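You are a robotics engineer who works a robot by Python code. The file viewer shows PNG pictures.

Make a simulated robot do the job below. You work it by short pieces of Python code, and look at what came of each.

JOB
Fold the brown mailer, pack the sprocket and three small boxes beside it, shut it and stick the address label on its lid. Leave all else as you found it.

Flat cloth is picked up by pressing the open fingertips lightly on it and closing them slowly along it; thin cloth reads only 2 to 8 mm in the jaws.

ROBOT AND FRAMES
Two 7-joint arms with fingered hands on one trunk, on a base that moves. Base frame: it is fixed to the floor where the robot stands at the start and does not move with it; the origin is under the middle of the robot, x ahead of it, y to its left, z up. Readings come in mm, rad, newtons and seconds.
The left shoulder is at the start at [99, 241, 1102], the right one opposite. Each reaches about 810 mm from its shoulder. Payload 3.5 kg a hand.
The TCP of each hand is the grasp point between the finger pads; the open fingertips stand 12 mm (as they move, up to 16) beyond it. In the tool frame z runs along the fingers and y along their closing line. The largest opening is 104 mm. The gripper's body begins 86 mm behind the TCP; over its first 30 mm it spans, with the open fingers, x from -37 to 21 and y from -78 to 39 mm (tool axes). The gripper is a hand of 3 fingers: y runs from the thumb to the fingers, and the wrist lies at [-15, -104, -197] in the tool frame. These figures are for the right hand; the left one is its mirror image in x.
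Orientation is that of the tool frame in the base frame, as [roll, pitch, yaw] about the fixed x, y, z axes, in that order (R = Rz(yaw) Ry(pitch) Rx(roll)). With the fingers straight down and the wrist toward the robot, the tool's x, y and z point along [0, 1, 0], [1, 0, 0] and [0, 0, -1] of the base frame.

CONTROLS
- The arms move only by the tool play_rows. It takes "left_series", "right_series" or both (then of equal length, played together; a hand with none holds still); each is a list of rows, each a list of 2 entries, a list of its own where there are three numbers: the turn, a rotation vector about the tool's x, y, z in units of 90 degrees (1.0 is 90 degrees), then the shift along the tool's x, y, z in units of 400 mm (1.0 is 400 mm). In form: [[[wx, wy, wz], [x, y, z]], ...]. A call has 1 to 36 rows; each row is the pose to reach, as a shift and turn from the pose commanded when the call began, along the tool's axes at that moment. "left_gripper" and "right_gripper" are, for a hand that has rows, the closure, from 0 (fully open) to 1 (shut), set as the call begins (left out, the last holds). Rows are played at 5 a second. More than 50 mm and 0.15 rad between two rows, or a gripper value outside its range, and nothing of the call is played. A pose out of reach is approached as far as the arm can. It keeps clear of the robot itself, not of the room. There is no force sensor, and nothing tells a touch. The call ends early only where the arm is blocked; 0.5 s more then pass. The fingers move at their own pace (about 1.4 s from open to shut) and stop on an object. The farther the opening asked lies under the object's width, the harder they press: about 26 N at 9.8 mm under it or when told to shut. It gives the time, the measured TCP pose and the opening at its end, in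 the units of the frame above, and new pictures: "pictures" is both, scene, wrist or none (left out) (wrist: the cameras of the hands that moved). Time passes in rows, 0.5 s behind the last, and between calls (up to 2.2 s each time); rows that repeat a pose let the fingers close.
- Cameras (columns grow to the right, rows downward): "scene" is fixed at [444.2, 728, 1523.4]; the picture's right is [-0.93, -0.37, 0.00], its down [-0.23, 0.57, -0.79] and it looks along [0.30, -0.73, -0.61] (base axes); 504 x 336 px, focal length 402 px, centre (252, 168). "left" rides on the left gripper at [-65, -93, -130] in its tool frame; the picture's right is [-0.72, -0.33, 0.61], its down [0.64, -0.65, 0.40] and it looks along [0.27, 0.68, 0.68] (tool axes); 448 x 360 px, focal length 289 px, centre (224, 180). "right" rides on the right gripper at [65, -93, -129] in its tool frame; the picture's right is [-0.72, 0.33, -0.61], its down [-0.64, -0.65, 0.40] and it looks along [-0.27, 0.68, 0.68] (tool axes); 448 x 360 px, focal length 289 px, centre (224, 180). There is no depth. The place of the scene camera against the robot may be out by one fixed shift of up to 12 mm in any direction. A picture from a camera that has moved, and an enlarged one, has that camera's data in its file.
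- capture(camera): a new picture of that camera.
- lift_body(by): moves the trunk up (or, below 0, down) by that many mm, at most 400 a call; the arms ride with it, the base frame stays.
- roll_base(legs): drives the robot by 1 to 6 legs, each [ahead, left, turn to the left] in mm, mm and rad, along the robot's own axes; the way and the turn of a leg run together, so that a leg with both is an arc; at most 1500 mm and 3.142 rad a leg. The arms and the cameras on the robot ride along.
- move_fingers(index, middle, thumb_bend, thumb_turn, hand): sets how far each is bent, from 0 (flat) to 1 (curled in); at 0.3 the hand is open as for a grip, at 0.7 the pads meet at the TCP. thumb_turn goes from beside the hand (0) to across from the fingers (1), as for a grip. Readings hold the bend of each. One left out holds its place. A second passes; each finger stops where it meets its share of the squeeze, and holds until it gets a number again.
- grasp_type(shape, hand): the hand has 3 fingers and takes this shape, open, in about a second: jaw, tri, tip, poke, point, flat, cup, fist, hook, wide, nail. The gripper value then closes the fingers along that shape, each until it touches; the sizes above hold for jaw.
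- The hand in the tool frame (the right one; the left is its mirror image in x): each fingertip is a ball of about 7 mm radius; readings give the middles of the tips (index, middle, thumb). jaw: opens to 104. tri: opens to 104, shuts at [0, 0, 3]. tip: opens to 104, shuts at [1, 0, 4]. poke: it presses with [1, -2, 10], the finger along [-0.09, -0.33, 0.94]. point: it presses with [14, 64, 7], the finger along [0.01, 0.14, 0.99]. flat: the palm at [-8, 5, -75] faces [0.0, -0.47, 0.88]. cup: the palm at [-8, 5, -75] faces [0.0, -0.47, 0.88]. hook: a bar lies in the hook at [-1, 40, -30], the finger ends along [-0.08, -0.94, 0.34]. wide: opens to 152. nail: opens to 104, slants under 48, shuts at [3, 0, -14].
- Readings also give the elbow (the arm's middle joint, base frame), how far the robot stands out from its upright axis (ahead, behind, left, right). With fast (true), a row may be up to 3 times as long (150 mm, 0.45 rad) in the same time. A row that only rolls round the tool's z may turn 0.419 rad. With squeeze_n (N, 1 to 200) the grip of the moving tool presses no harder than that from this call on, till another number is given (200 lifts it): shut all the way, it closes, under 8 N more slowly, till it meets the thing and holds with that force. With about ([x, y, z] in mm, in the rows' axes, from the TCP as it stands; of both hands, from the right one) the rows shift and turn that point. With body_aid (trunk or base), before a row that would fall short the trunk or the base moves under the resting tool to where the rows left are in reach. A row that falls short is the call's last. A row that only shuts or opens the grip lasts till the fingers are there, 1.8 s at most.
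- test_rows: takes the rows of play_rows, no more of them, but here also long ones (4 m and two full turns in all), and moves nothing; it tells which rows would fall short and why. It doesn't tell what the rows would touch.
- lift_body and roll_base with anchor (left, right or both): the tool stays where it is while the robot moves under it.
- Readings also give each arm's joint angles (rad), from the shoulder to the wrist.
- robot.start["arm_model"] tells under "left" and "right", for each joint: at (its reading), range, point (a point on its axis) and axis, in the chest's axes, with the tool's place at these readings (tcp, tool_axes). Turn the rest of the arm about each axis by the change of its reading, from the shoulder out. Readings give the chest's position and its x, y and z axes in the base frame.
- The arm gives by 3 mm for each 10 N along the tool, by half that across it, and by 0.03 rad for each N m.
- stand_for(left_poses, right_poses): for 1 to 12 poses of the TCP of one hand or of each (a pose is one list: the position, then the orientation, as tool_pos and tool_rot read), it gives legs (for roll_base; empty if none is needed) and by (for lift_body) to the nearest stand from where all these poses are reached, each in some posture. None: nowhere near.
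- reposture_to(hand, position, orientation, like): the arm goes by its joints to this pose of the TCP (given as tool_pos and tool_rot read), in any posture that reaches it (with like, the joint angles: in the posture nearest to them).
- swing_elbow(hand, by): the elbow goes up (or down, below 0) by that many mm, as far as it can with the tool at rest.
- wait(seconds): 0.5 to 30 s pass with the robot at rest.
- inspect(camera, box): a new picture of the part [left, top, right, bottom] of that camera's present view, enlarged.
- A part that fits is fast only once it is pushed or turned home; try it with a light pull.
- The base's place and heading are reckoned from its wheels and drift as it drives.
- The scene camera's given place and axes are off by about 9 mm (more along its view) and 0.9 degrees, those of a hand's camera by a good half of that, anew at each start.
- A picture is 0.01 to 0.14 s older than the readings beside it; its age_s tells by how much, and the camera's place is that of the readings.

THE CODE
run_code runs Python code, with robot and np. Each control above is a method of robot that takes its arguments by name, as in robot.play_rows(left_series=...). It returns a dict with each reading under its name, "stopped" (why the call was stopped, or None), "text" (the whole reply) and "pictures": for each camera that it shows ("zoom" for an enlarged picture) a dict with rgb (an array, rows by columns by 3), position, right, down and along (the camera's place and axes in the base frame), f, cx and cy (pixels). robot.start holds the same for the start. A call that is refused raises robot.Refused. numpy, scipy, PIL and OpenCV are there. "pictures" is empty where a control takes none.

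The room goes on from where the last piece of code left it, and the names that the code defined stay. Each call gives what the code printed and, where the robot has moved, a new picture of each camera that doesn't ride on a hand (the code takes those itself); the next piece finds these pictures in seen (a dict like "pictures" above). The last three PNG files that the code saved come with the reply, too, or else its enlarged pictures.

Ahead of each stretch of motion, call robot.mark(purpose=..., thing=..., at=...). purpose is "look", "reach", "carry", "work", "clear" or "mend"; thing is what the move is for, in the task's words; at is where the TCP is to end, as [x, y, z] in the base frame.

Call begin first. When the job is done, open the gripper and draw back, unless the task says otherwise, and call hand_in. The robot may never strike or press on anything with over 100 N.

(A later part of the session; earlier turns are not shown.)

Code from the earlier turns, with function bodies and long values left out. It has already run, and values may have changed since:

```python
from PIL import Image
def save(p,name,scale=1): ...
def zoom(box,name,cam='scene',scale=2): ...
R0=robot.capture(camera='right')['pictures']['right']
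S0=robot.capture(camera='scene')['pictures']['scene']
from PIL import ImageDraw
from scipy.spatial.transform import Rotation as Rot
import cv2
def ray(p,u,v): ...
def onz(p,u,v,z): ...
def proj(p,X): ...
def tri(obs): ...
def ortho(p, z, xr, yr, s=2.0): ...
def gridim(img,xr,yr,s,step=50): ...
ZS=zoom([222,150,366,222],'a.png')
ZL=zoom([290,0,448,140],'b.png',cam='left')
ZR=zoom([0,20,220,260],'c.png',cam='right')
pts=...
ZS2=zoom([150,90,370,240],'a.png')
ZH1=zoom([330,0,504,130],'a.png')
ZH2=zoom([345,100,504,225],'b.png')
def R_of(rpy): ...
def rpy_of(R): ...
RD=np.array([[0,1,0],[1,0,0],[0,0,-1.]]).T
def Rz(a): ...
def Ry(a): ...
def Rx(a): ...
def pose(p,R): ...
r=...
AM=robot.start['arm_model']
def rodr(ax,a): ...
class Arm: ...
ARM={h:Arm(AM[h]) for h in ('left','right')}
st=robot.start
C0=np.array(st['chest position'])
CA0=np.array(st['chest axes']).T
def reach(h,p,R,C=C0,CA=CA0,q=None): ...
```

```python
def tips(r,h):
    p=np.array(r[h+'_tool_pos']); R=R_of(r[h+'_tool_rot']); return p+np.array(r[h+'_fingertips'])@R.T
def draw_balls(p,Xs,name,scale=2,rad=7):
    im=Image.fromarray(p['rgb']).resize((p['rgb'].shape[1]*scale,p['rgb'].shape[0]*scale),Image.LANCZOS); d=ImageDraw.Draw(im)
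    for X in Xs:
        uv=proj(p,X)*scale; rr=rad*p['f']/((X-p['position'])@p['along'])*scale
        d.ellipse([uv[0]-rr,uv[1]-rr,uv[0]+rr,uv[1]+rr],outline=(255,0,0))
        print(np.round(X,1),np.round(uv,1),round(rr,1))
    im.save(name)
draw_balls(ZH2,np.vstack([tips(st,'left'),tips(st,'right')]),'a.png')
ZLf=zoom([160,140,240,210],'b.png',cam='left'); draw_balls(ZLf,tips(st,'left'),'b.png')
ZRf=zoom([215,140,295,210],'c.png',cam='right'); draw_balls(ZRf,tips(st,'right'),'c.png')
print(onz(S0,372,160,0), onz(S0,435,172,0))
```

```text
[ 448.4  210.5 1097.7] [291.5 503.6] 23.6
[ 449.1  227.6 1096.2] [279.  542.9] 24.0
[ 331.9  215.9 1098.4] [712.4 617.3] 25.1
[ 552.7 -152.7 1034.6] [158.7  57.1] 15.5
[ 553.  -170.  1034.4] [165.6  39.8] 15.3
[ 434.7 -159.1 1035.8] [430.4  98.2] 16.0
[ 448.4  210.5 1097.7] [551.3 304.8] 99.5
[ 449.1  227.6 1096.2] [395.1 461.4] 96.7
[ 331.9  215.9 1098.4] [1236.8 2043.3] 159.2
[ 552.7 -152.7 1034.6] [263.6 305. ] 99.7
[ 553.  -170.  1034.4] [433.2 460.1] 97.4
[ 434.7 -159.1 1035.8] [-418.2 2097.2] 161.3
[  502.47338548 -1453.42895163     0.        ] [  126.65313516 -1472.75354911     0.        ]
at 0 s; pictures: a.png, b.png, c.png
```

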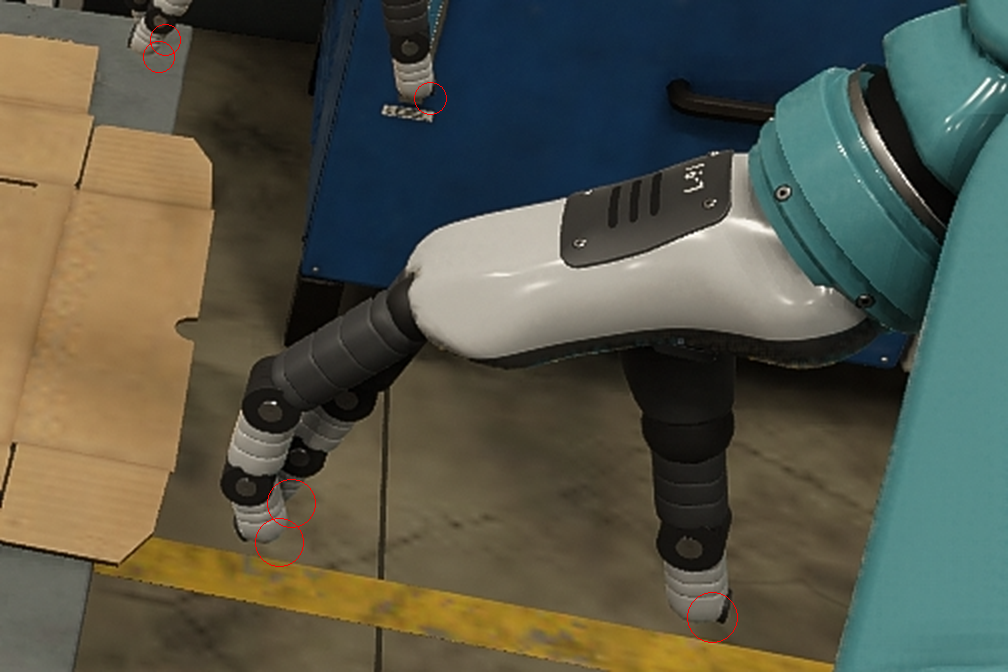

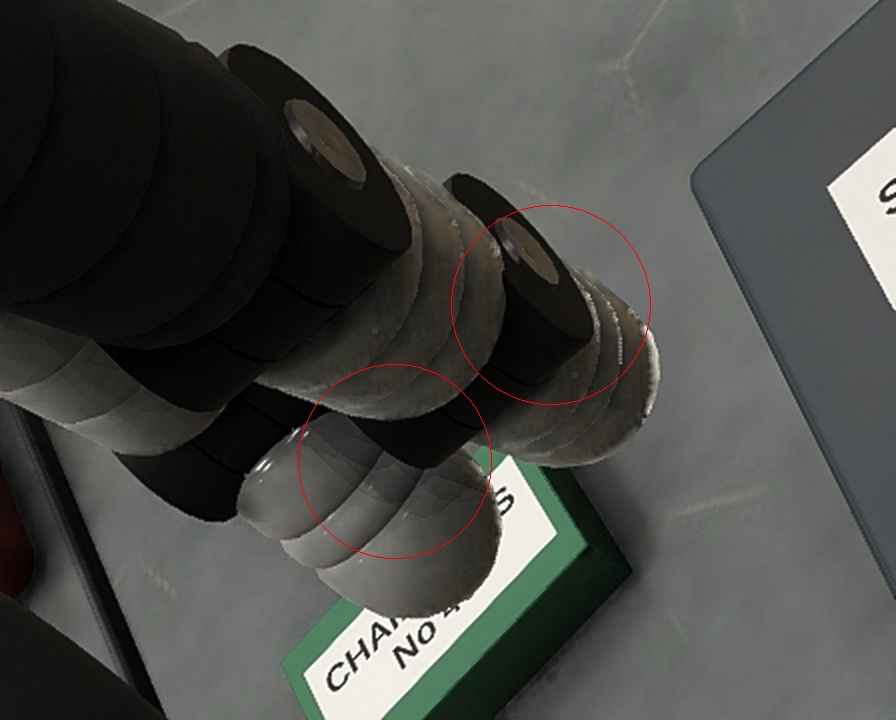

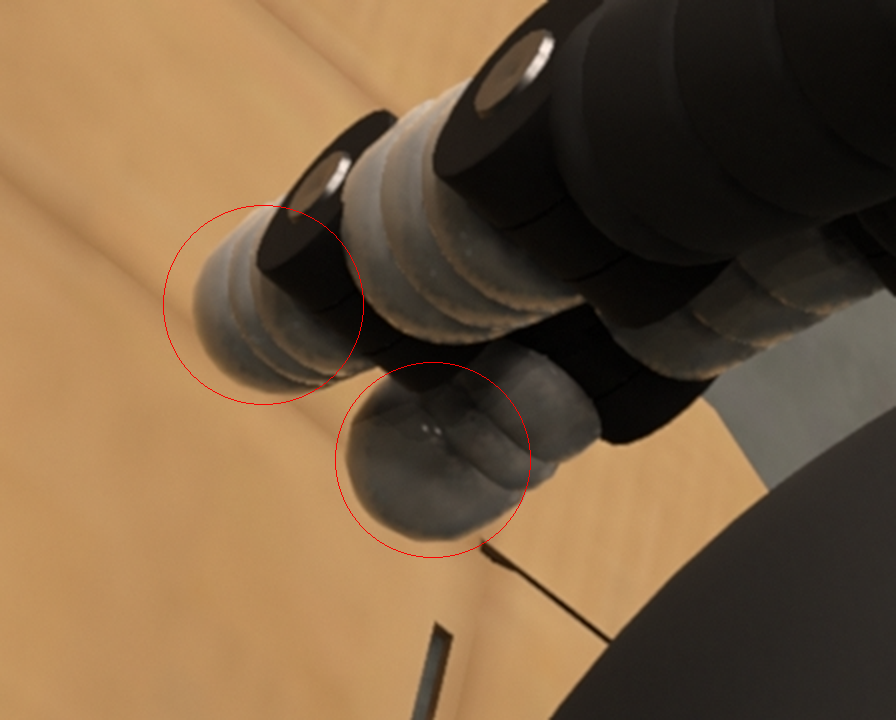

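```python
from scipy.optimize import least_squares
CAL={c:np.zeros(6) for c in ('scene','left','right')}
def corr(p,c,cal=None):
    x=(CAL if cal is None else cal)[c]
    M=np.array([p['right'],p['down'],p['along']]).T
    U,_,Vt=np.linalg.svd(M); M=U@Vt
    M2=M@Rot.from_rotvec(np.radians(x[3:])).as_matrix()
    q=dict(p); q['position']=np.array(p['position'])+M@x[:3]; q['right'],q['down'],q['along']=M2.T; return q
OBS=[] # cam,pic,u,v,id or fixed xyz, sigma px
cn={id(ZS):'scene',id(ZL):'left',id(ZR):'right'}
pts['backcorner'][0]=(ZS,269,238)
for k,o in pts.items():
    if k=='frontcorner': o=[o[0],o[2]]
    for p,u,v in o: OBS.append((cn[id(p)],p,u/2,v/2,k,1.0))
for k,o in {'dustA':[(ZL,27,168),(ZR,503,33)],'dustB':[(ZL,97,194),(ZR,469,68)],'earb1':[(ZS,66,322),(ZL,201,271),(ZR,387,114)],'earb2':[(ZS,55,274),(ZL,225,212),(ZR,436,135)],
   'fwL':[(ZS,889,349),(ZR,162,649)],'earf1':[(ZS,859,430),(ZR,36,561)],'lidL':[(ZL,100,27),(ZR,598,92)]}.items():
    for p,u,v in o: OBS.append((cn[id(p)],p,u/2,v/2,k,1.0))
TL=tips(st,'left');TR=tips(st,'right')
for c,p,u,v,X,s in [('scene',ZH2,259,518,TL[1],1.5),('scene',ZH2,697,596,TL[2],1.5),('scene',ZH2,146,37,TR[0],1.5),('scene',ZH2,414,82,TR[2],1.5),
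  ('left',ZLf,562,370,TL[0],5),('left',ZLf,405,522,TL[1],5),('right',ZRf,290,298,TR[0],5),('right',ZRf,440,448,TR[1],5)]:
    OBS.append((c,p,u/2,v/2,X,s))
def BA(OBS):
    ids=sorted({o[4] for o in OBS if isinstance(o[4],str)})
    x0=[np.zeros(18),[842.]]
    for k in ids:
        o=[o for o in OBS if isinstance(o[4],str) and o[4]==k][0]; x0.append(onz(o[1],o[2],o[3],842)[:2])
    x0=np.concatenate(x0)
    def f(x):
        cal={'scene':x[:6],'left':x[6:12],'right':x[12:18]}; r=[]
        for c,p,u,v,k,s in OBS:
            X=np.r_[x[19+2*ids.index(k):21+2*ids.index(k)],x[18]] if isinstance(k,str) else k
            r+=list((proj(corr(p,c,cal),X)-[u,v])/s)
        r+=list(x[:6]/[7,7,9,.6,.6,.6])+list(x[6:12]/[3,3,4,.35,.35,.35])+list(x[12:18]/[3,3,4,.35,.35,.35])
        return np.array(r)
    s=least_squares(f,x0,loss='soft_l1'); cov=np.linalg.inv(s.jac.T@s.jac)
    return s,ids,np.sqrt(np.diag(cov))
s,ids,sd=BA(OBS); np.set_printoptions(suppress=True,precision=2,linewidth=160)
print(s.x[:19],sd[:19],np.abs(s.fun).max(),s.fun.std())
CAL={'scene':s.x[:6],'left':s.x[6:12],'right':s.x[12:18]}; ZT=s.x[18]
xr=(480,1090); yr=(-510,130)
gridim(ortho(corr(ZS2,'scene'),ZT,xr,yr,2),xr,yr,2).save('a.png')
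```

```text
[  3.72   6.86   5.34  -0.12   0.24  -0.32  -0.5   -3.81  -2.57   0.13   0.     0.52  -1.94   0.72 -12.5   -0.04  -0.06  -0.08 851.32] [3.09 2.75 3.87 0.18 0.2  0.19 1.07 1.01 2.19 0.22 0.22 0.18 1.27 0.95 1.77 0.2  0.27 0.23 1.78] 3.125033907148713 0.5547792146824635
at 0 s; pictures: a.png
```

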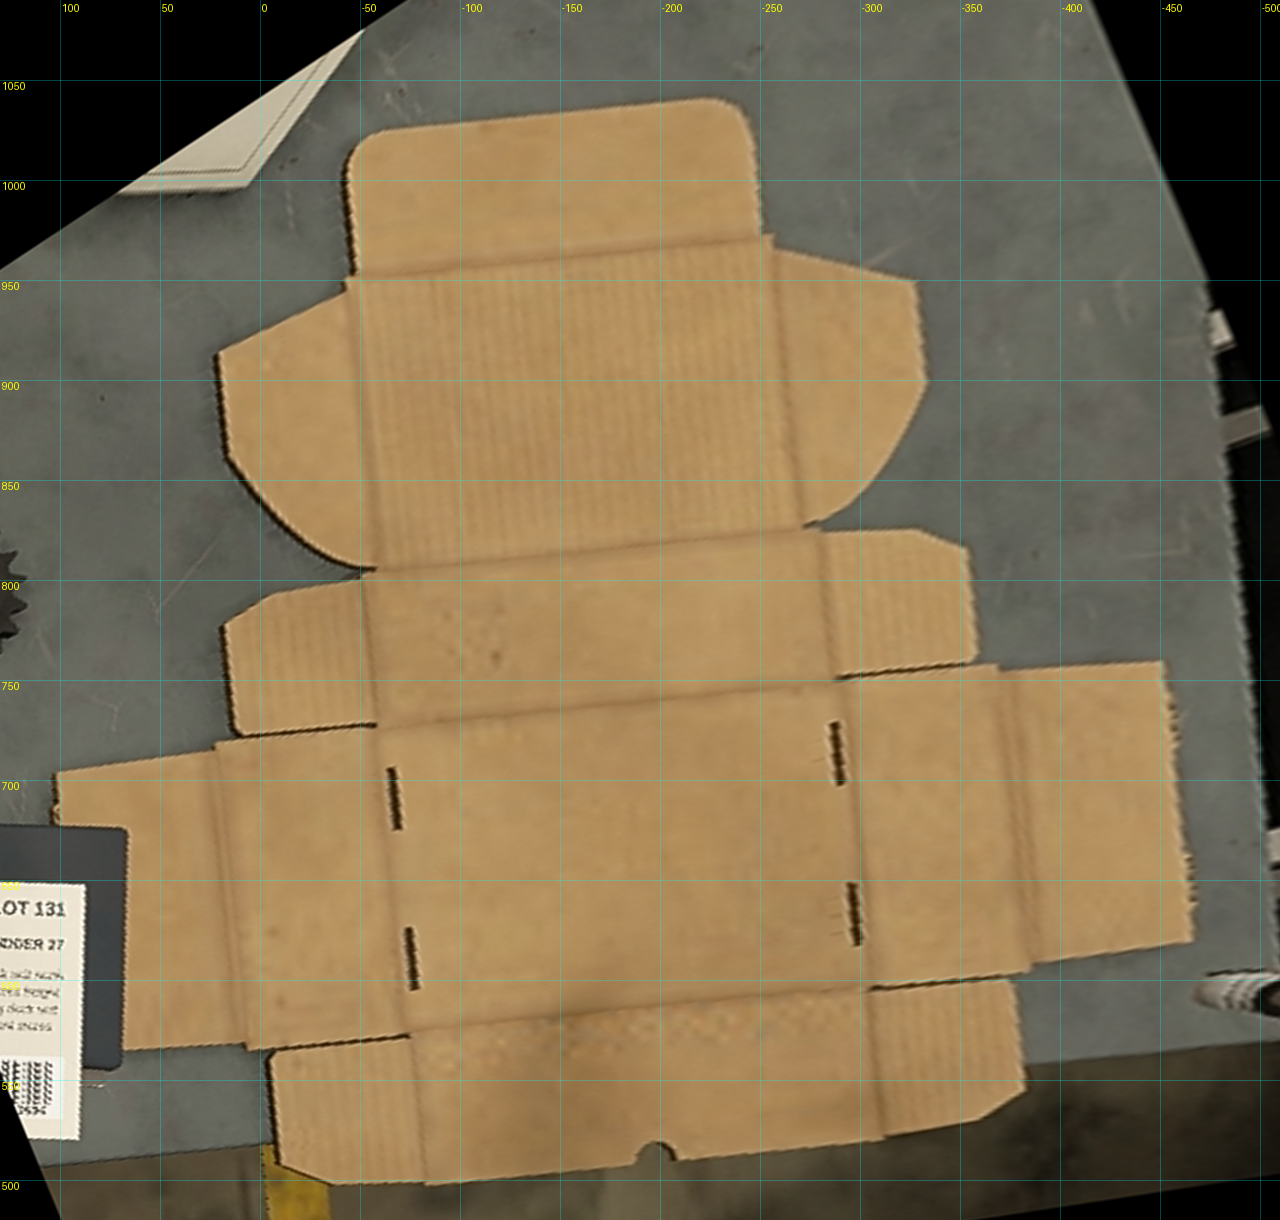

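```python
def on_plane(p,u,v,P0,n):
    o,d=ray(p,u,v); return o+d*((P0-o)@n)/(d@n)
def to_tool(r,h,X): return R_of(r[h+'_tool_rot']).T@(X-np.array(r[h+'_tool_pos']))
c=corr(ZH2,'scene'); Rl=R_of(st['left_tool_rot']); pl=np.array(st['left_tool_pos'])
for n,u,v,x in [('m dip',245,488,19),('m pip',268,411,23),('m mcp',420,300,20),('t ip',688,547,9),('t mcp',688,425,5),('t base',680,355,0),('knuckle top',425,240,15),('palm edge',490,362,28),('wrist top',750,155,15),('flange top',830,70,15)]:
    print('L',n,to_tool(st,'left',on_plane(c,u/2,v/2,pl+Rl[:,0]*x,Rl[:,0])))
c=corr(ZH1,'scene'); Rl=R_of(st['right_tool_rot']); pl=np.array(st['right_tool_pos'])
for n,u,v,x in [('i tip',178,555,6),('i dip',191,537,14),('i pip',217,496,16),('i mcp',265,410,10),('m dip',170,515,-5),('m pip',184,460,-7),('t ip',434,562,9),('t mcp',418,490,0),('t base',408,395,0),('t tip',436,600,0),('cam',625,365,65),('wr6',670,130,-15),('wr6 top',695,42,-15),('wr6 back',793,165,-15),('flange',490,290,-15)]:
    print('R',n,to_tool(st,'right',on_plane(c,u/2,v/2,pl+Rl[:,0]*x,Rl[:,0])))
# blank frame
cs=corr(ZS2,'scene')
def px2(u,v): return np.array([1090-v/2,130-u/2])
sl=[px2(395,799),px2(412,959),px2(837,753),px2(855,913)]
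BC=np.mean(sl,0); dv=(sl[0]+sl[1]-sl[2]-sl[3]); BA_=np.degrees(np.arctan2(-dv[0],dv[1])); print(BC,BA_,np.linalg.norm(dv)/2)
def ortho_b(p,C,ang,z,ur,vr,s=2.0):
    us=np.arange(ur[1],ur[0],-1/s); vs=np.arange(vr[1],vr[0],-1/s)
    UU,VV=np.meshgrid(us,vs,indexing='ij'); a=np.radians(ang)
    XX=C[0]+UU*np.cos(a)-VV*np.sin(a); YY=C[1]+UU*np.sin(a)+VV*np.cos(a)
    D=np.stack([XX,YY,np.full_like(XX,z)],-1)-p['position']; zz=D@p['along']
    u=p['cx']+p['f']*(D@p['right'])/zz; v=p['cy']+p['f']*(D@p['down'])/zz
    return cv2.remap(p['rgb'],(u-0.5).astype(np.float32),(v-0.5).astype(np.float32),cv2.INTER_CUBIC)
ur=(-170,170);vr=(-20,300)
gridim(ortho_b(corr(ZL,'left'),BC,BA_,ZT,ur,vr,3.5),ur,vr,3.5,20).save('a.png')
ZS3=zoom([155,100,285,180],'b.png')
ur=(60,390);vr=(-200,200)
gridim(ortho_b(corr(ZS3,'scene'),BC,BA_,ZT,ur,vr,3),ur,vr,3,20).save('b.png')
```

```text
L m dip [ 19.    64.43 -11.92]
L m pip [ 23.    63.04 -43.46]
L m mcp [ 20.    32.79 -87.36]
L t ip [  9.   -50.42 -21.02]
L t mcp [  5.   -40.1  -57.18]
L t base [  0.   -33.11 -74.64]
L knuckle top [  15.     35.35 -102.21]
L palm edge [ 28.    12.8  -78.83]
L wrist top [  15.    -29.45 -143.48]
L flange top [  15.    -38.86 -168.41]
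R i tip [ 6.  58.6  4.2]
R i dip [ 14.    53.08 -10.57]
R i pip [ 16.    44.46 -34.32]
R i mcp [ 10.    31.11 -76.18]
R m dip [-5.   66.71 -9.64]
R m pip [ -7.    64.66 -37.52]
R t ip [  9.   -53.47 -18.07]
R t mcp [  0.   -39.45 -46.51]
R t base [ -0.   -26.19 -89.33]
R t tip [  0.   -58.37   5.24]
R cam [  65.   -103.44 -143.79]
R wr6 [ -15.    -99.48 -207.75]
R wr6 top [ -15.    -99.29 -241.05]
R wr6 back [ -15.   -146.26 -200.4 ]
R flange [ -15.    -48.5  -134.38]
[ 662.   -182.38] 5.9348541576514995 222.44226779099336
at 0 s; pictures: a.png, b.png
```

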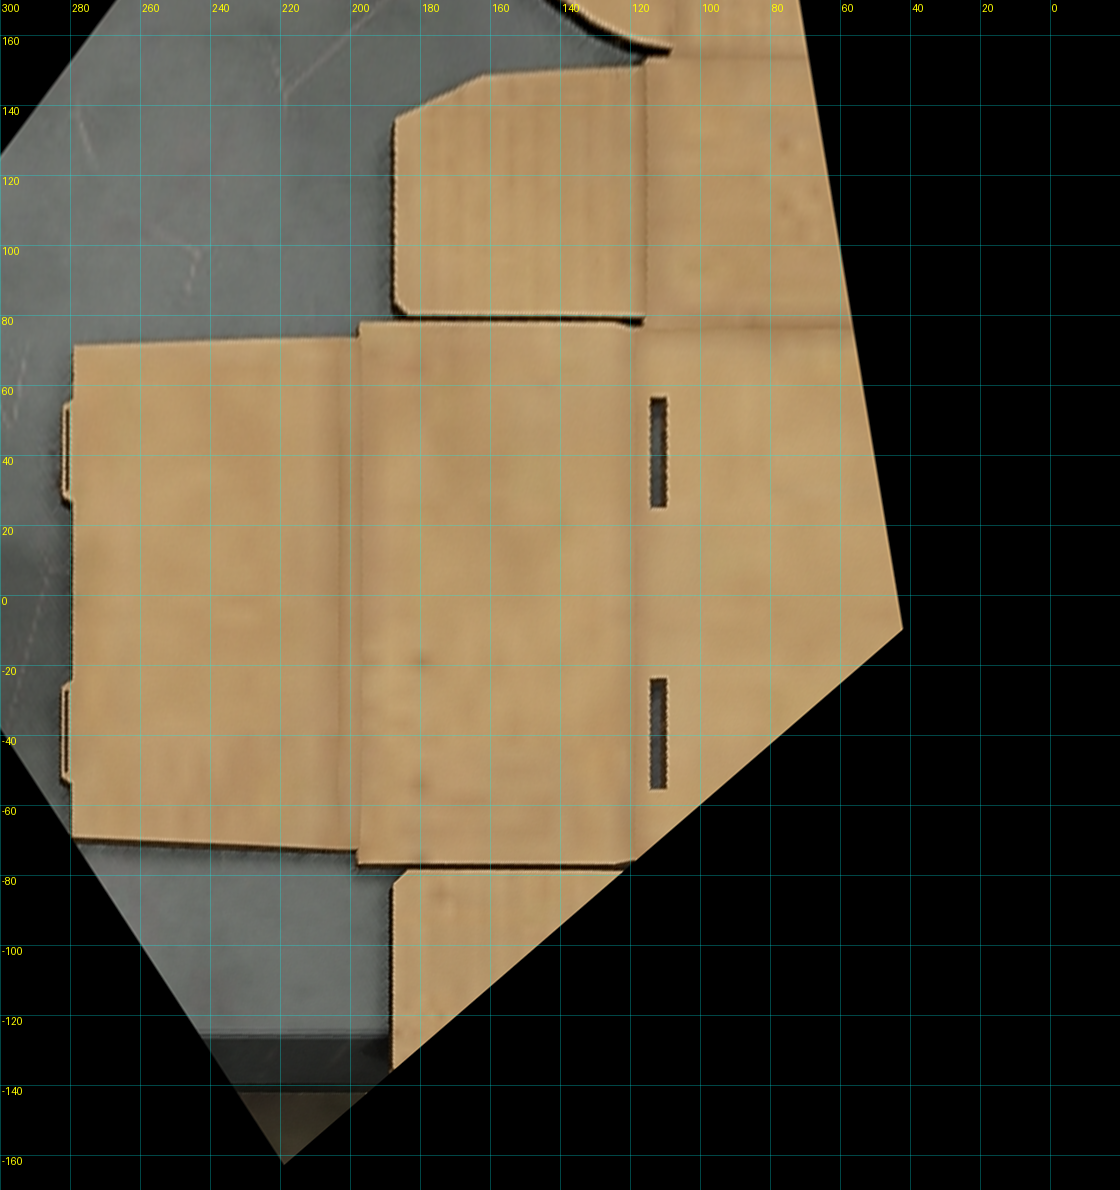

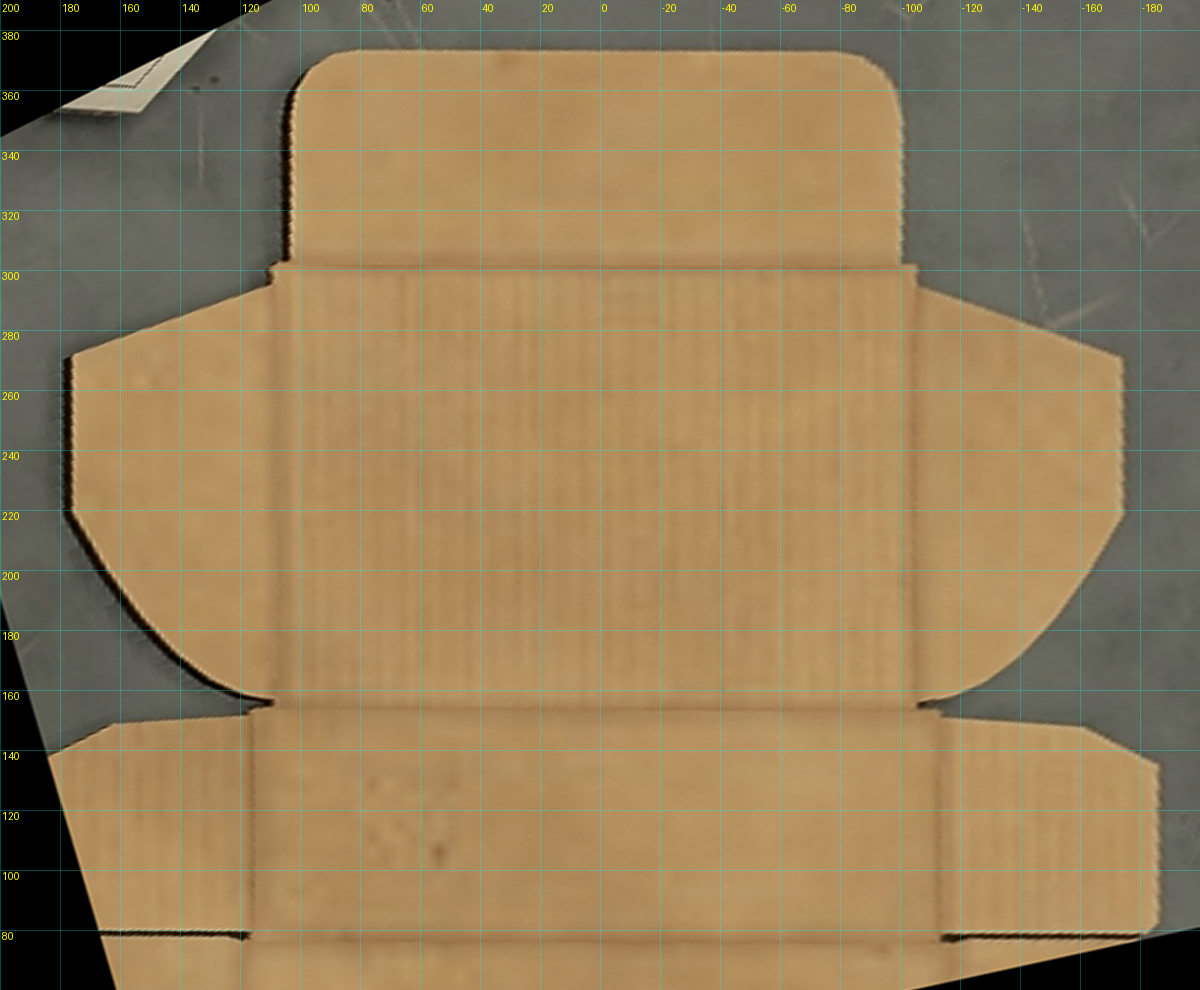

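```python
def Rh(yaw=0,tilt=0,roll=0):
    # yaw: fingers' side turned to the left; tilt: tool z leans forward; roll: tool z leans to the left (before yaw)
    return Rz(yaw)@Rx(roll)@Ry(-tilt)@RD
keys=[('right',(-139,-20,-25),(0,106,-19),Rh(30)),('right',(-139,-20,-25),(0,106,-19),Rh(45)),('right',(-40,-20,55),(0,106,-19),Rh(30)),
('left',(30,30,13),(0,0,0),Rh(-70)),('left',(0,30,13),(0,0,0),Rh(-45)),('right',(190,-155,10),(0,-20,-5),Rh(45,25)),('right',(240,-175,10),(0,-20,-5),Rh(80,25)),('right',(115,-186,10),(0,-20,-5),Rh(90,25)),
('right',(40,-90,70),(0,106,-19),Rh(70)),('right',(0,-280,10),(0,-20,-5),Rh(90,25)),('right',(0,-115,30),(0,0,0),Rh(90)),('left',(0,115,30),(0,0,0),Rh(-90)),('right',(0,-115,180),(0,0,0),Rh(90)),
('right',(-140,-190,-25),(0,106,-19),Rh(10)),('right',(80,-100,300),(0,0,0),Rh(45,45))]
for D,dz in [(550,100),(550,180),(500,120),(500,200),(450,200)]:
    s=''
    for h,P,off,R in keys:
        p=np.array([D+P[0],P[1],848+P[2]])-R@np.array(off)
        q,e,a=reach(h,p,R,np.array([84,0,1105+dz])); rg=ARM[h].rng
        s+=' %5s'%('%.2f'%np.min(np.minimum(q-rg[:,0],rg[:,1]-q)) if e<2 and a<1 else 'X')
    print(D,dz,s)
```

```text
550 100   0.10  0.13  0.17  0.81  0.82  0.51     X     X  0.87  0.53  0.77  0.82  0.51     X  0.63
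550 180   0.36  0.39  0.34  0.74  0.85     X     X     X  1.03  0.45  0.90  0.93  0.65  0.24  0.65
500 120   0.08  0.08  0.06  0.90  0.65  0.92     X  0.31  0.69  0.65  0.86  0.87  0.58     X  0.41
500 200   0.36  0.37  0.26  0.84  0.84  0.26     X     X  0.85  0.63  1.01  1.04  0.72  0.27  0.45
450 200   0.33  0.31  0.16  0.90  0.65  0.50     X  0.50  0.64  0.68  0.81  0.81  0.55  0.25  0.25
at 0 s; pictures: none, as the robot has not moved
```

```python
a=np.radians(BA_); tgt=BC-490*np.array([np.cos(a),np.sin(a)])
x0,y0,h0=st['robot x, y, heading']
robot.mark(purpose='reach',thing='brown mailer',at=[float(tgt[0]+510),float(tgt[1]-110),1208.])
r=robot.lift_body(by=170); print(r['text'])
# arc leg: solve so that the end point is tgt
th=a-h0; d=tgt-[x0,y0]; d=Rz(-np.degrees(h0))[:2,:2]@d
V=np.array([[np.sin(th),-(1-np.cos(th))],[1-np.cos(th),np.sin(th)]])/th
leg=np.linalg.solve(V,d); print(tgt,leg,th)
r=robot.roll_base(legs=[[float(leg[0]),float(leg[1]),float(th)]]); print(r['text']); last=r
```

```text
clock: 2.7
left_tool_pos: [390.4, 217.5, 1270.5]
left_tool_rot: [-3.14, 0.0, 1.572]
left_opening: 103.7
left_shape: jaw
left_bend: [0.3, 0.3, 0.3, 0.97]
left_fingertips: [[-5.9, 57.7, 2.9], [11.2, 58.4, 4.4], [-0.3, -58.8, 2.2]]
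left_joint angles: [1.693, 0.864, -0.812, 2.231, 1.424, -2.012, 1.189]
left_elbow: [259.2, 458.3, 1303.2]
right_tool_pos: [495.8, -159.5, 1207.5]
right_tool_rot: [-3.136, -0.001, 1.572]
right_opening: 103.7
right_shape: jaw
right_bend: [0.3, 0.3, 0.3, 0.97]
right_fingertips: [[6.3, 58.3, 3.4], [-11.0, 58.6, 3.6], [-0.1, -59.7, 2.2]]
right_joint angles: [1.391, 0.522, -0.764, 1.951, 0.901, -2.004, 0.955]
right_elbow: [313.6, -373.2, 1225.8]
trunk travel left (down, up): [-370.0, 384.0]
robot x, y, heading: [-4.8, 1.3, -0.001]
stands out: [571.0, 240.0, 530.0, 447.0]
chest position: [27.9, 1.2, 1275.5]
chest axes: [[0.9969, 0.0, -0.0789], [0.0, 1.0, 0.0], [0.0789, 0.0, 0.9969]]
[ 174.63 -233.04] [ 167.35 -243.35] 0.10458274567669329
clock: 5.0
left_tool_pos: [546.4, 29.6, 1270.6]
left_tool_rot: [-3.139, 0.001, 1.674]
left_opening: 103.7
left_shape: jaw
left_bend: [0.3, 0.3, 0.3, 0.97]
left_fingertips: [[-5.9, 57.7, 2.9], [11.2, 58.4, 4.4], [-0.3, -58.8, 2.2]]
left_joint angles: [1.695, 0.864, -0.812, 2.231, 1.424, -2.011, 1.187]
left_elbow: [389.8, 256.2, 1303.2]
right_tool_pos: [688.6, -332.4, 1208.6]
right_tool_rot: [-3.137, 0.002, 1.676]
right_opening: 103.7
right_shape: jaw
right_bend: [0.3, 0.3, 0.3, 0.97]
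right_fingertips: [[6.3, 58.3, 3.4], [-11.0, 58.6, 3.6], [-0.1, -59.7, 2.2]]
right_joint angles: [1.391, 0.522, -0.764, 1.951, 0.901, -2.002, 0.955]
right_elbow: [533.5, -561.9, 1226.0]
trunk travel left (down, up): [-370.0, 384.0]
robot x, y, heading: [181.9, -228.3, 0.102]
stands out: [571.0, 240.0, 530.0, 447.0]
chest position: [208.9, -224.5, 1274.4]
chest axes: [[0.9914, 0.1044, -0.0789], [-0.1047, 0.9945, 0.0003], [0.0785, 0.008, 0.9969]]
at 5 s; pictures: scene
```

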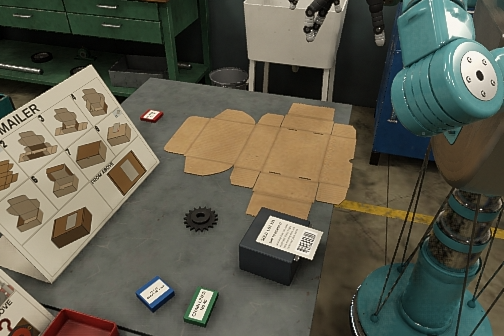

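```python
st1=last
L1=robot.capture(camera='left')['pictures']['left']; R1=robot.capture(camera='right')['pictures']['right']
save(L1,'a.png',2); save(R1,'b.png',2)
```

```text
at 5 s; pictures: a.png, b.png
```

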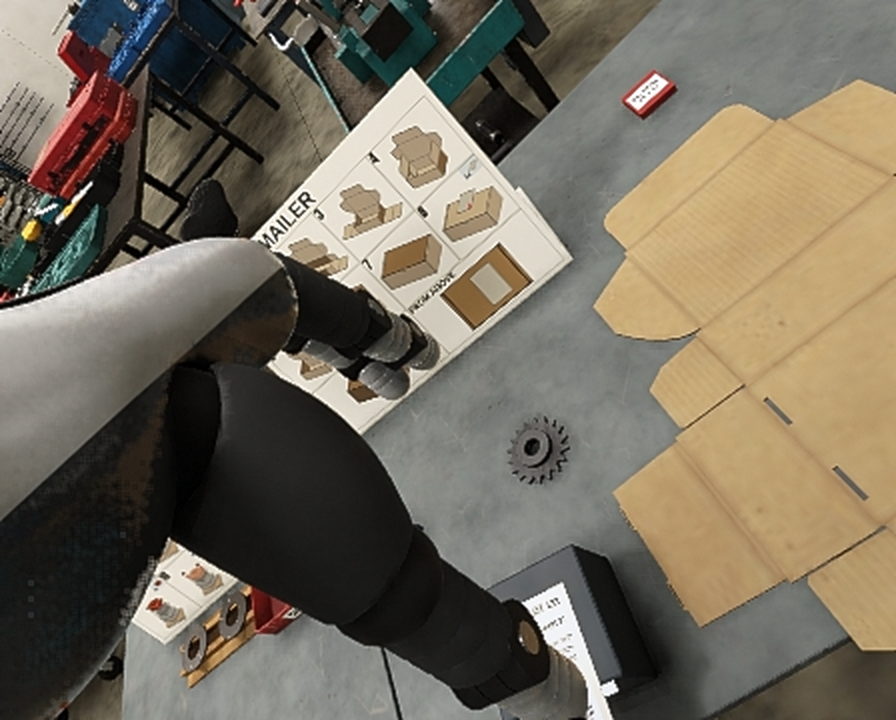

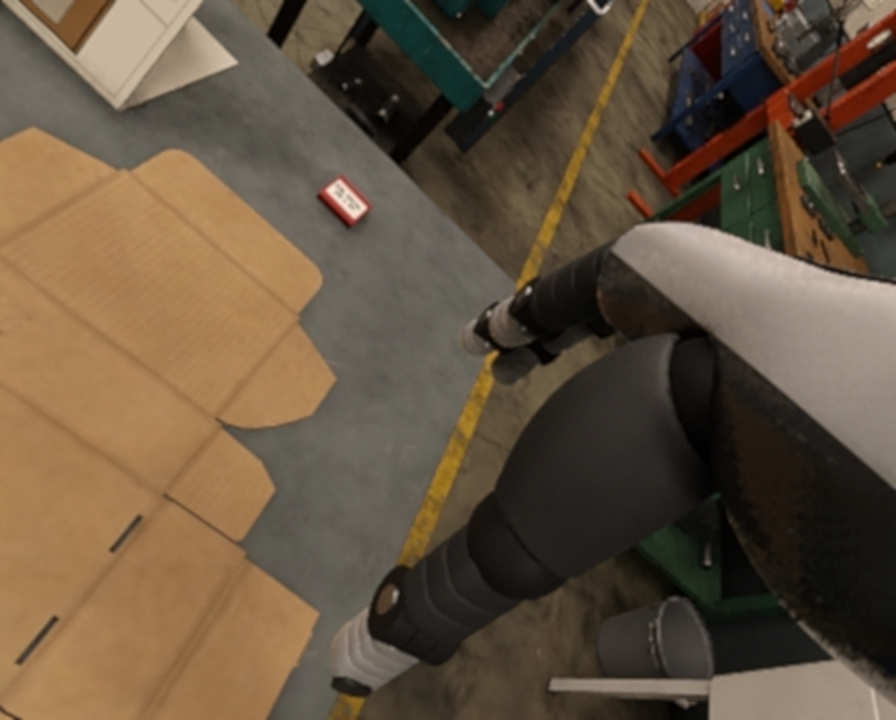

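```python
TH=2.7
def mir(P): return [(u,-v) for u,v in P]
dustL=[(156,106),(158,118),(163,128),(172,139),(185,151),(200,163),(218.5,175),(271,175),(295,106)]
earBL=[(79.5,115),(79.5,182),(83.5,186),(136,186),(148.5,161),(151.5,115)]
PAN={ # name:(parent,hinge p0,hinge dir (positive = valley fold),polygon)
'base':(None,None,None,[(-76.5,-119),(76.5,-119),(76.5,119),(-76.5,119)]),
'front':('base',(-76.5,0),(0,1),[(-76.5,115),(-154,115),(-154,-115),(-76.5,-115)]),
'back':('base',(76.5,0),(0,-1),[(76.5,-115),(154,-115),(154,115),(76.5,115)]),
'lid':('back',(154,0),(0,-1),[(154,-106),(301.5,-106),(301.5,106),(154,106)]),
'tuck':('lid',(301.5,0),(0,-1),[(301.5,-101),(352,-101),(362,-98),(370,-90),(373,-80),(373,80),(370,90),(362,98),(352,101),(301.5,101)])}
for sname,sg in (('L',1),('R',-1)):
    m=(lambda P:P) if sg==1 else mir
    PAN['dust'+sname]=('lid',(0,106*sg),(sg,0),m(dustL))
    PAN['earB'+sname]=('back',(0,115*sg),(sg,0),m(earBL))
    PAN['earF'+sname]=('front',(0,115*sg),(sg,0),m([(-u,v) for u,v in earBL]))
    PAN['side'+sname]=('base',(0,119*sg),(sg,0),m([(77.5,119),(77.5,197),(-77.5,197),(-77.5,119)]))
    PAN['strip'+sname]=('side'+sname,(0,197*sg),(sg,0),m([(73.5,197),(73.5,203),(-73.5,203),(-73.5,197)]))
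    PAN['roll'+sname]=('strip'+sname,(0,203*sg),(sg,0),m([(73.5,203),(70.5,278.5),(-70.5,278.5),(-73.5,203)]))
def panel_T(ang):
    T={}
    for n,(par,p0,d,poly) in PAN.items():
        if par is None: T[n]=(np.eye(3),np.zeros(3)); continue
        Rr=rodr(np.array([d[0],d[1],0.]),np.radians(ang.get(n,0))); p=np.array([p0[0],p0[1],-TH/2])
        Rp,tp=T[par]; T[n]=(Rp@Rr,Rp@(p-Rr@p)+tp)
    return T
def B2W(P,B=None):
    B=BOX if B is None else B
    return np.array(P,float)@Rz(B[2]).T+[B[0],B[1],B[3]]
def W2B(P,B=None):
    B=BOX if B is None else B
    return (np.array(P,float)-[B[0],B[1],B[3]])@Rz(B[2])
def projN(p,X):
    d=np.array(X,float)-p['position']; zz=d@p['along']
    return np.stack([p['cx']+p['f']*(d@p['right'])/zz, p['cy']+p['f']*(d@p['down'])/zz],-1),zz
BOX=np.array([BC[0],BC[1],BA_,ZT])
# free edges of the flat blank (counter-clockwise normals computed from the polygon centre)
free={'front':[1],'tuck':list(range(0,9)),'dustL':list(range(1,8)),'dustR':list(range(1,8)),'earBL':[2,3],'earBR':[2,3],'earFL':[2,3,4],'earFR':[2,3,4],'rollL':[0,2],'rollR':[0,2]}
ES=[];EN=[]
def addseg(a,b,c):
    a=np.array(a,float);b=np.array(b,float);L=np.linalg.norm(b-a); n=np.array([b[1]-a[1],a[0]-b[0]])/L
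    if n@((a+b)/2-c)<0: n=-n
    for t in np.arange(4,L-3.9,5):
        P=a+(b-a)*t/L
        if abs(P[0]+154)<1 and abs(P[1])<14: continue
        ES.append(np.r_[P,0]);EN.append(np.r_[n,0])
for n,es in free.items():
    poly=PAN[n][3]; c=np.mean(poly,0)
    for e in es: addseg(poly[e],poly[(e+1)%len(poly)],c)
for sg in (1,-1): addseg((-22,278.5*sg),(22,278.5*sg),np.zeros(2))
ES=np.array(ES);EN=np.array(EN)
from scipy.ndimage import map_coordinates
def edge_obs(p,cam,B,rng=7):
    c=corr(p,cam); img=p['rgb'].astype(float); card=img[...,0]-img[...,2]
    out=[]
    for i,(P,n) in enumerate(zip(ES,EN)):
        t=np.arange(-rng,rng+.01,0.25); uv,zz=projN(c,B2W(P+t[:,None]*n,B))
        if (uv.min(0)<2).any() or uv[:,0].max()>img.shape[1]-2 or uv[:,1].max()>img.shape[0]-2: continue
        # skip edges whose cut face is turned to the camera and lit
        s=map_coordinates(card,[uv[:,1]-.5,uv[:,0]-.5],order=1)
        a,b=np.median(s[:6]),np.median(s[-6:])
        if a<50 or b>30 : continue
        k=np.argmax(s<(a+b)/2+0.1*(a-b))
        out.append((i,uv[k]))
    return out
ZL1=zoom([285,30,448,330],'a.png',cam='left'); ZR1=zoom([0,55,190,360],'b.png',cam='right')
VIEWS=[(ZS2,'scene',0),(ZS,'scene',0),(ZS3,'scene',0),(ZL,'left',0),(ZR,'right',0),(R0,'right',0),(L1,'left',1),(R1,'right',1)]
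def overlay(p,cam,ang={},B=None,name='a.png',scale=2,balls=[]):
    c=corr(p,cam); T=panel_T(ang)
    im=Image.fromarray(p['rgb']).resize((p['rgb'].shape[1]*scale,p['rgb'].shape[0]*scale),Image.LANCZOS); d=ImageDraw.Draw(im)
    for n,(par,p0,dd,poly) in PAN.items():
        P=np.c_[np.array(poly),np.zeros(len(poly))]@T[n][0].T+T[n][1]
        for a,b in zip(P,np.roll(P,-1,0)):
            uv,zz=projN(c,B2W(np.linspace(a,b,8),B))
            uv=uv[zz>20]
            if len(uv)>1: d.line([tuple(x) for x in uv*scale],fill=(0,255,255))
    for X in balls:
        uv=proj(c,X)*scale; rr=abs(7*c['f']/((X-c['position'])@c['along'])*scale)
        d.ellipse([uv[0]-rr,uv[1]-rr,uv[0]+rr,uv[1]+rr],outline=(255,0,0))
    im.save(name)
overlay(L1,'left',name='a.png'); overlay(R1,'right',name='b.png')
```

```text
at 5 s; pictures: a.png, b.png
```

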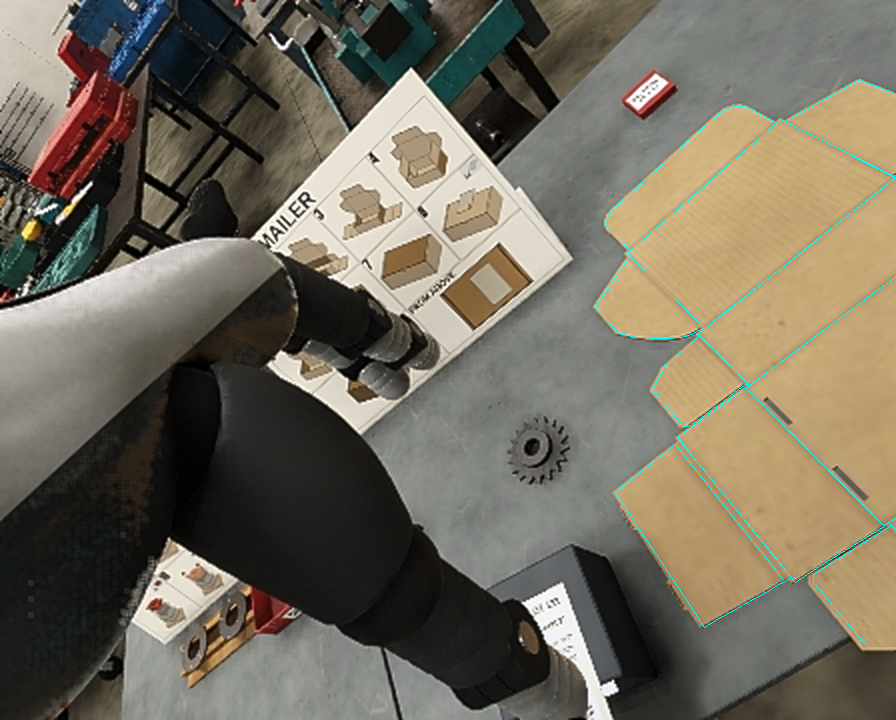

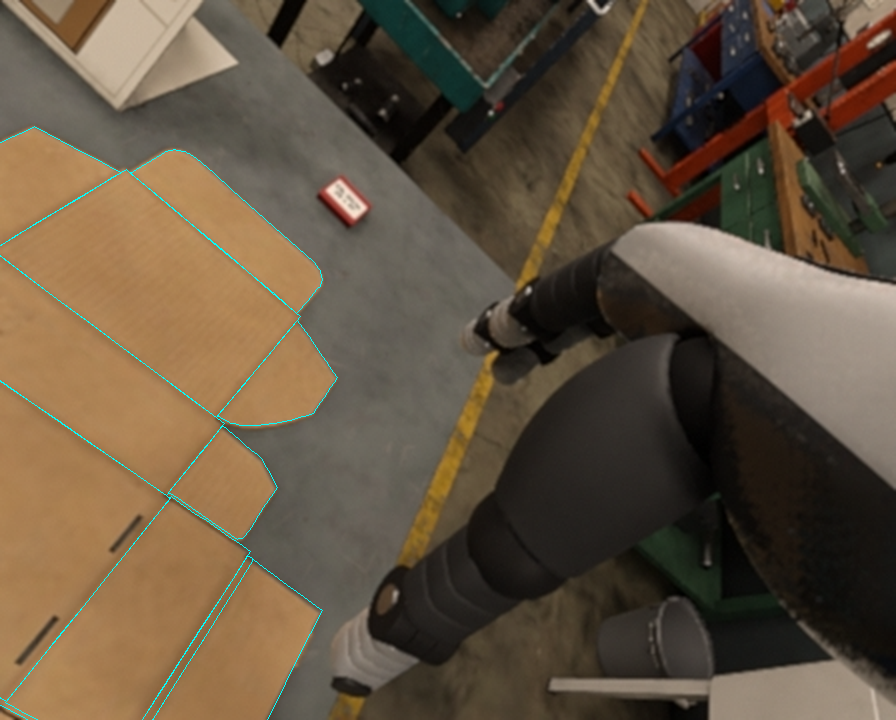

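```python
EO=[(p,c,k,edge_obs(p,c,BOX)) for p,c,k in VIEWS]; print([len(e[3]) for e in EO])
FT=[o for o in OBS if not isinstance(o[4],str)]
def f(x):
    cal={'scene':x[:6],'left':x[6:12],'right':x[12:18]}; B0=x[18:22]; B1=B0+np.r_[x[22:25],x[27]]; sc=x[25]; off=x[26]; r=[]
    for p,c,k,eo in EO:
        cc=corr(p,c,cal); B=(B0,B1)[k]; idx=[e[0] for e in eo]; uv=np.array([e[1] for e in eo])
        d=cc['along']+np.outer((uv[:,0]-cc['cx'])/cc['f'],cc['right'])+np.outer((uv[:,1]-cc['cy'])/cc['f'],cc['down'])
        X=cc['position']+d*((B[3]-cc['position'][2])/d[:,2])[:,None]
        r+=list((((W2B(X,B)-ES[idx]*sc)*EN[idx]).sum(1)-off)/1.5)
    for c,p,u,v,X,s in FT: r+=list((proj(corr(p,c,cal),X)-[u,v])/s)
    r+=list(x[:6]/[7,7,9,.6,.6,.6])+list(x[6:12]/[3,3,5,.35,.35,.35])+list(x[12:18]/[3,3,5,.35,.35,.35])+list(x[22:25]/[3,3,.3])+[x[27]/0.7,off/0.5]
    return np.array(r)
x0=np.r_[CAL['scene'],CAL['left'],CAL['right'],BOX,0,0,0,1,0,0]
s=least_squares(f,x0,loss='soft_l1',x_scale='jac'); sd=np.sqrt(np.diag(np.linalg.inv(s.jac.T@s.jac)))
print(s.x[:18]);print(sd[:18]);print(s.x[18:],s.x[25],sd[18:],s.fun.std())
```

```text
[270, 77, 141, 91, 157, 215, 169, 141]
[  6.38   7.03   5.76  -0.11   0.07  -0.26  -0.5   -4.61  -4.54   0.    -0.04   0.49  -2.     1.72 -11.11   0.17  -0.04  -0.04]
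[1.58 0.77 2.18 0.03 0.1  0.08 0.69 0.64 1.04 0.11 0.09 0.1  0.68 0.54 0.92 0.09 0.07 0.09]
[ 662.95 -181.35    5.89  850.96   -2.16    0.86   -0.17    1.      0.32    1.74] 1.0002950654017235 [1.19 0.89 0.12 1.05 0.75 0.69 0.06 0.   0.11 0.72] 0.35128991266752424
at 5 s; pictures: none, as the robot has not moved
```

```python
from scipy.spatial.transform import Slerp
from scipy.interpolate import CubicSpline, PchipInterpolator
x=s.x; CAL={'scene':x[:6].copy(),'left':x[6:12].copy(),'right':x[12:18].copy()}
B0=x[18:22].copy(); BOX=B0+np.r_[x[22:25],x[27]]; BOX[3]=852.0
def shift_scene(Bold,Bnew):
    c=corr(S0,'scene'); Rr=Rz(Bnew[2]-Bold[2]); pos=B2W(W2B(c['position'],Bold),Bnew); M2=Rr@np.array([c['right'],c['down'],c['along']]).T
    M=np.array([S0['right'],S0['down'],S0['along']]).T; U,_,Vt=np.linalg.svd(M); M=U@Vt
    CAL['scene']=np.r_[M.T@(pos-S0['position']),np.degrees(Rot.from_matrix(M.T@M2).as_rotvec())]
shift_scene(B0,BOX); print(BOX,CAL)
CMD={}
def sync(r,hs=('left','right')):
    for h in hs: CMD[h]=(np.array(r[h+'_tool_pos'],float),R_of(r[h+'_tool_rot']))
sync(last)
def PB(P,R,off=(0,0,0),B=None):
    # pose that puts tool point off at box point P, R given in box axes
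    B=BOX if B is None else B
    Rw=Rz(B[2])@R; return (B2W(P,B)-Rw@np.array(off,float),Rw)
def rdist(Ra,Rb): return np.linalg.norm(Rot.from_matrix(Ra.T@Rb).as_rotvec())
def dense(wps,start,smooth=True,n=40):
    W=[start]+list(wps); P=np.array([w[0] for w in W])
    seg=[max(np.linalg.norm(W[i+1][0]-W[i][0]),rdist(W[i][1],W[i+1][1])*300,1e-3) for i in range(len(W)-1)]
    t=np.r_[0,np.cumsum(seg)]; tt=np.concatenate([np.linspace(t[i],t[i+1],n,endpoint=False) for i in range(len(W)-1)]+[[t[-1]]])
    PP=PchipInterpolator(t,P)(tt) if smooth and len(W)>2 else np.stack([np.interp(tt,t,P[:,k]) for k in range(3)],1)
    RR=Slerp(t,Rot.from_matrix([w[1] for w in W]))(tt)
    return PP,RR
def path(h,wps,step=42,rstep=0.135,n=None,smooth=True,start=None,slow_end=0):
    PP,RR=dense(wps,CMD[h] if start is None else start,smooth)
    dp=np.linalg.norm(np.diff(PP,axis=0),axis=1); dr=(RR[:-1].inv()*RR[1:]).magnitude()
    c=np.maximum(dp/step,dr/rstep)
    if slow_end:
        rem=np.cumsum(dp[::-1])[::-1]; c=np.maximum(c,dp/np.clip(8+rem*(step-8)/slow_end,8,step))
    cs=np.r_[0,np.cumsum(c+1e-9)]; N=max(1,int(np.ceil(cs[-1]-1e-6))); N=max(N,n or 0)
    ts=np.linspace(0,cs[-1],N+1)[1:]
    P=np.stack([np.interp(ts,cs,PP[:,k]) for k in range(3)],1); R=Slerp(cs,RR)(np.clip(ts,0,cs[-1])).as_matrix()
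    return list(zip(P,R))
def rows(h,poses):
    p0,R0_=CMD[h]
    return [[[float(a) for a in Rot.from_matrix(R0_.T@R).as_rotvec()/(np.pi/2)],[float(a) for a in R0_.T@(p-p0)/400]] for p,R in poses]
def mk(left,right):
    n=max(len(left or []),len(right or [])); kw={}
    for h,ps in (('left',left),('right',right)):
        if ps: kw[h+'_series']=rows(h,list(ps)+[ps[-1]]*(n-len(ps)))
    return kw
def test(left=None,right=None):
    r=robot.test_rows(**mk(left,right)); print('TEST',len(left or []),len(right or []),r['text'][:700]); return r
def play(left=None,right=None,lg=None,rg=None,**k):
    global last
    kw=mk(left,right)
    if lg is not None: kw['left_gripper']=float(lg)
    if rg is not None: kw['right_gripper']=float(rg)
    r=robot.play_rows(**kw,**k); last=r
    if r['stopped']: print('STOPPED',r['stopped'])
    for h,ps in (('left',left),('right',right)):
        if ps:
            CMD[h]=(np.array(ps[-1][0]),np.array(ps[-1][1])); e=np.array(r[h+'_tool_pos'])-CMD[h][0]
            print(h,'n',len(ps),'tcpB',W2B(r[h+'_tool_pos']),'errB',Rz(-BOX[2])@e,'rot err %.3f'%rdist(CMD[h][1],R_of(r[h+'_tool_rot'])),'open',r[h+'_opening'],'tipsB',np.round(W2B(tips(r,h)),1).tolist(),'q',r[h+'_joint angles'])
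            if r['stopped']: sync(r,[h])
    return r
def mark(p,t,pose_): robot.mark(purpose=p,thing=t,at=[float(a) for a in pose_[0]])
MID={'right':np.array([-11,58.6,3.6]),'left':np.array([11.2,58.4,4.4])}
Rhold=Rh(-85)
Lp=path('left',[PB((15,55,130),Rh(-75)),PB((20,40,16),Rhold)],slow_end=60)
Rf=lambda t:Rh(35,t)
Rp=path('right',[PB((-120,-130,190),Rh(20,25),MID['right']),PB((-195,-70,20),Rf(50),MID['right']),PB((-178,-58,-28),Rf(55),MID['right'])],slow_end=40)
test(Lp,Rp)
print(W2B(CMD['left'][0]),W2B(CMD['right'][0]),W2B(last['chest position']))
```

```text
[ 660.79 -180.49    5.73  852.  ] {'scene': array([ 5.38,  6.96,  4.16, -0.11,  0.2 , -0.16]), 'left': array([-0.5 , -4.61, -4.54,  0.  , -0.04,  0.49]), 'right': array([ -2.  ,   1.72, -11.11,   0.17,  -0.04,  -0.04])}
TEST 14 14 right hand would fall short: row 3, 4, 5, 6, 7, 8, 9, 10, 11, 12, 13, 14 (row 3: joint 4 at its end (1 is at the shoulder); short by 12.0 mm and 0.017 rad; another posture of the arm reaches the last pose; with body_aid the robot looks for a place from which the rows are in reach)
left fingertips at the last pose, as now bent (base frame): [[682.0, -196.0, 865.0], [698.0, -194.0, 864.0], [665.0, -80.0, 866.0]]
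right fingertips at the last pose, as now bent (base frame): [[477.0, -243.0, 823.0], [490.0, -255.0, 824.0], [430.0, -292.0, 728.0]]
[-92.86 220.45 418.6 ] [  12.52 -153.93  356.6 ] [-454.02    1.29  422.4 ]
at 5 s; pictures: scene
```

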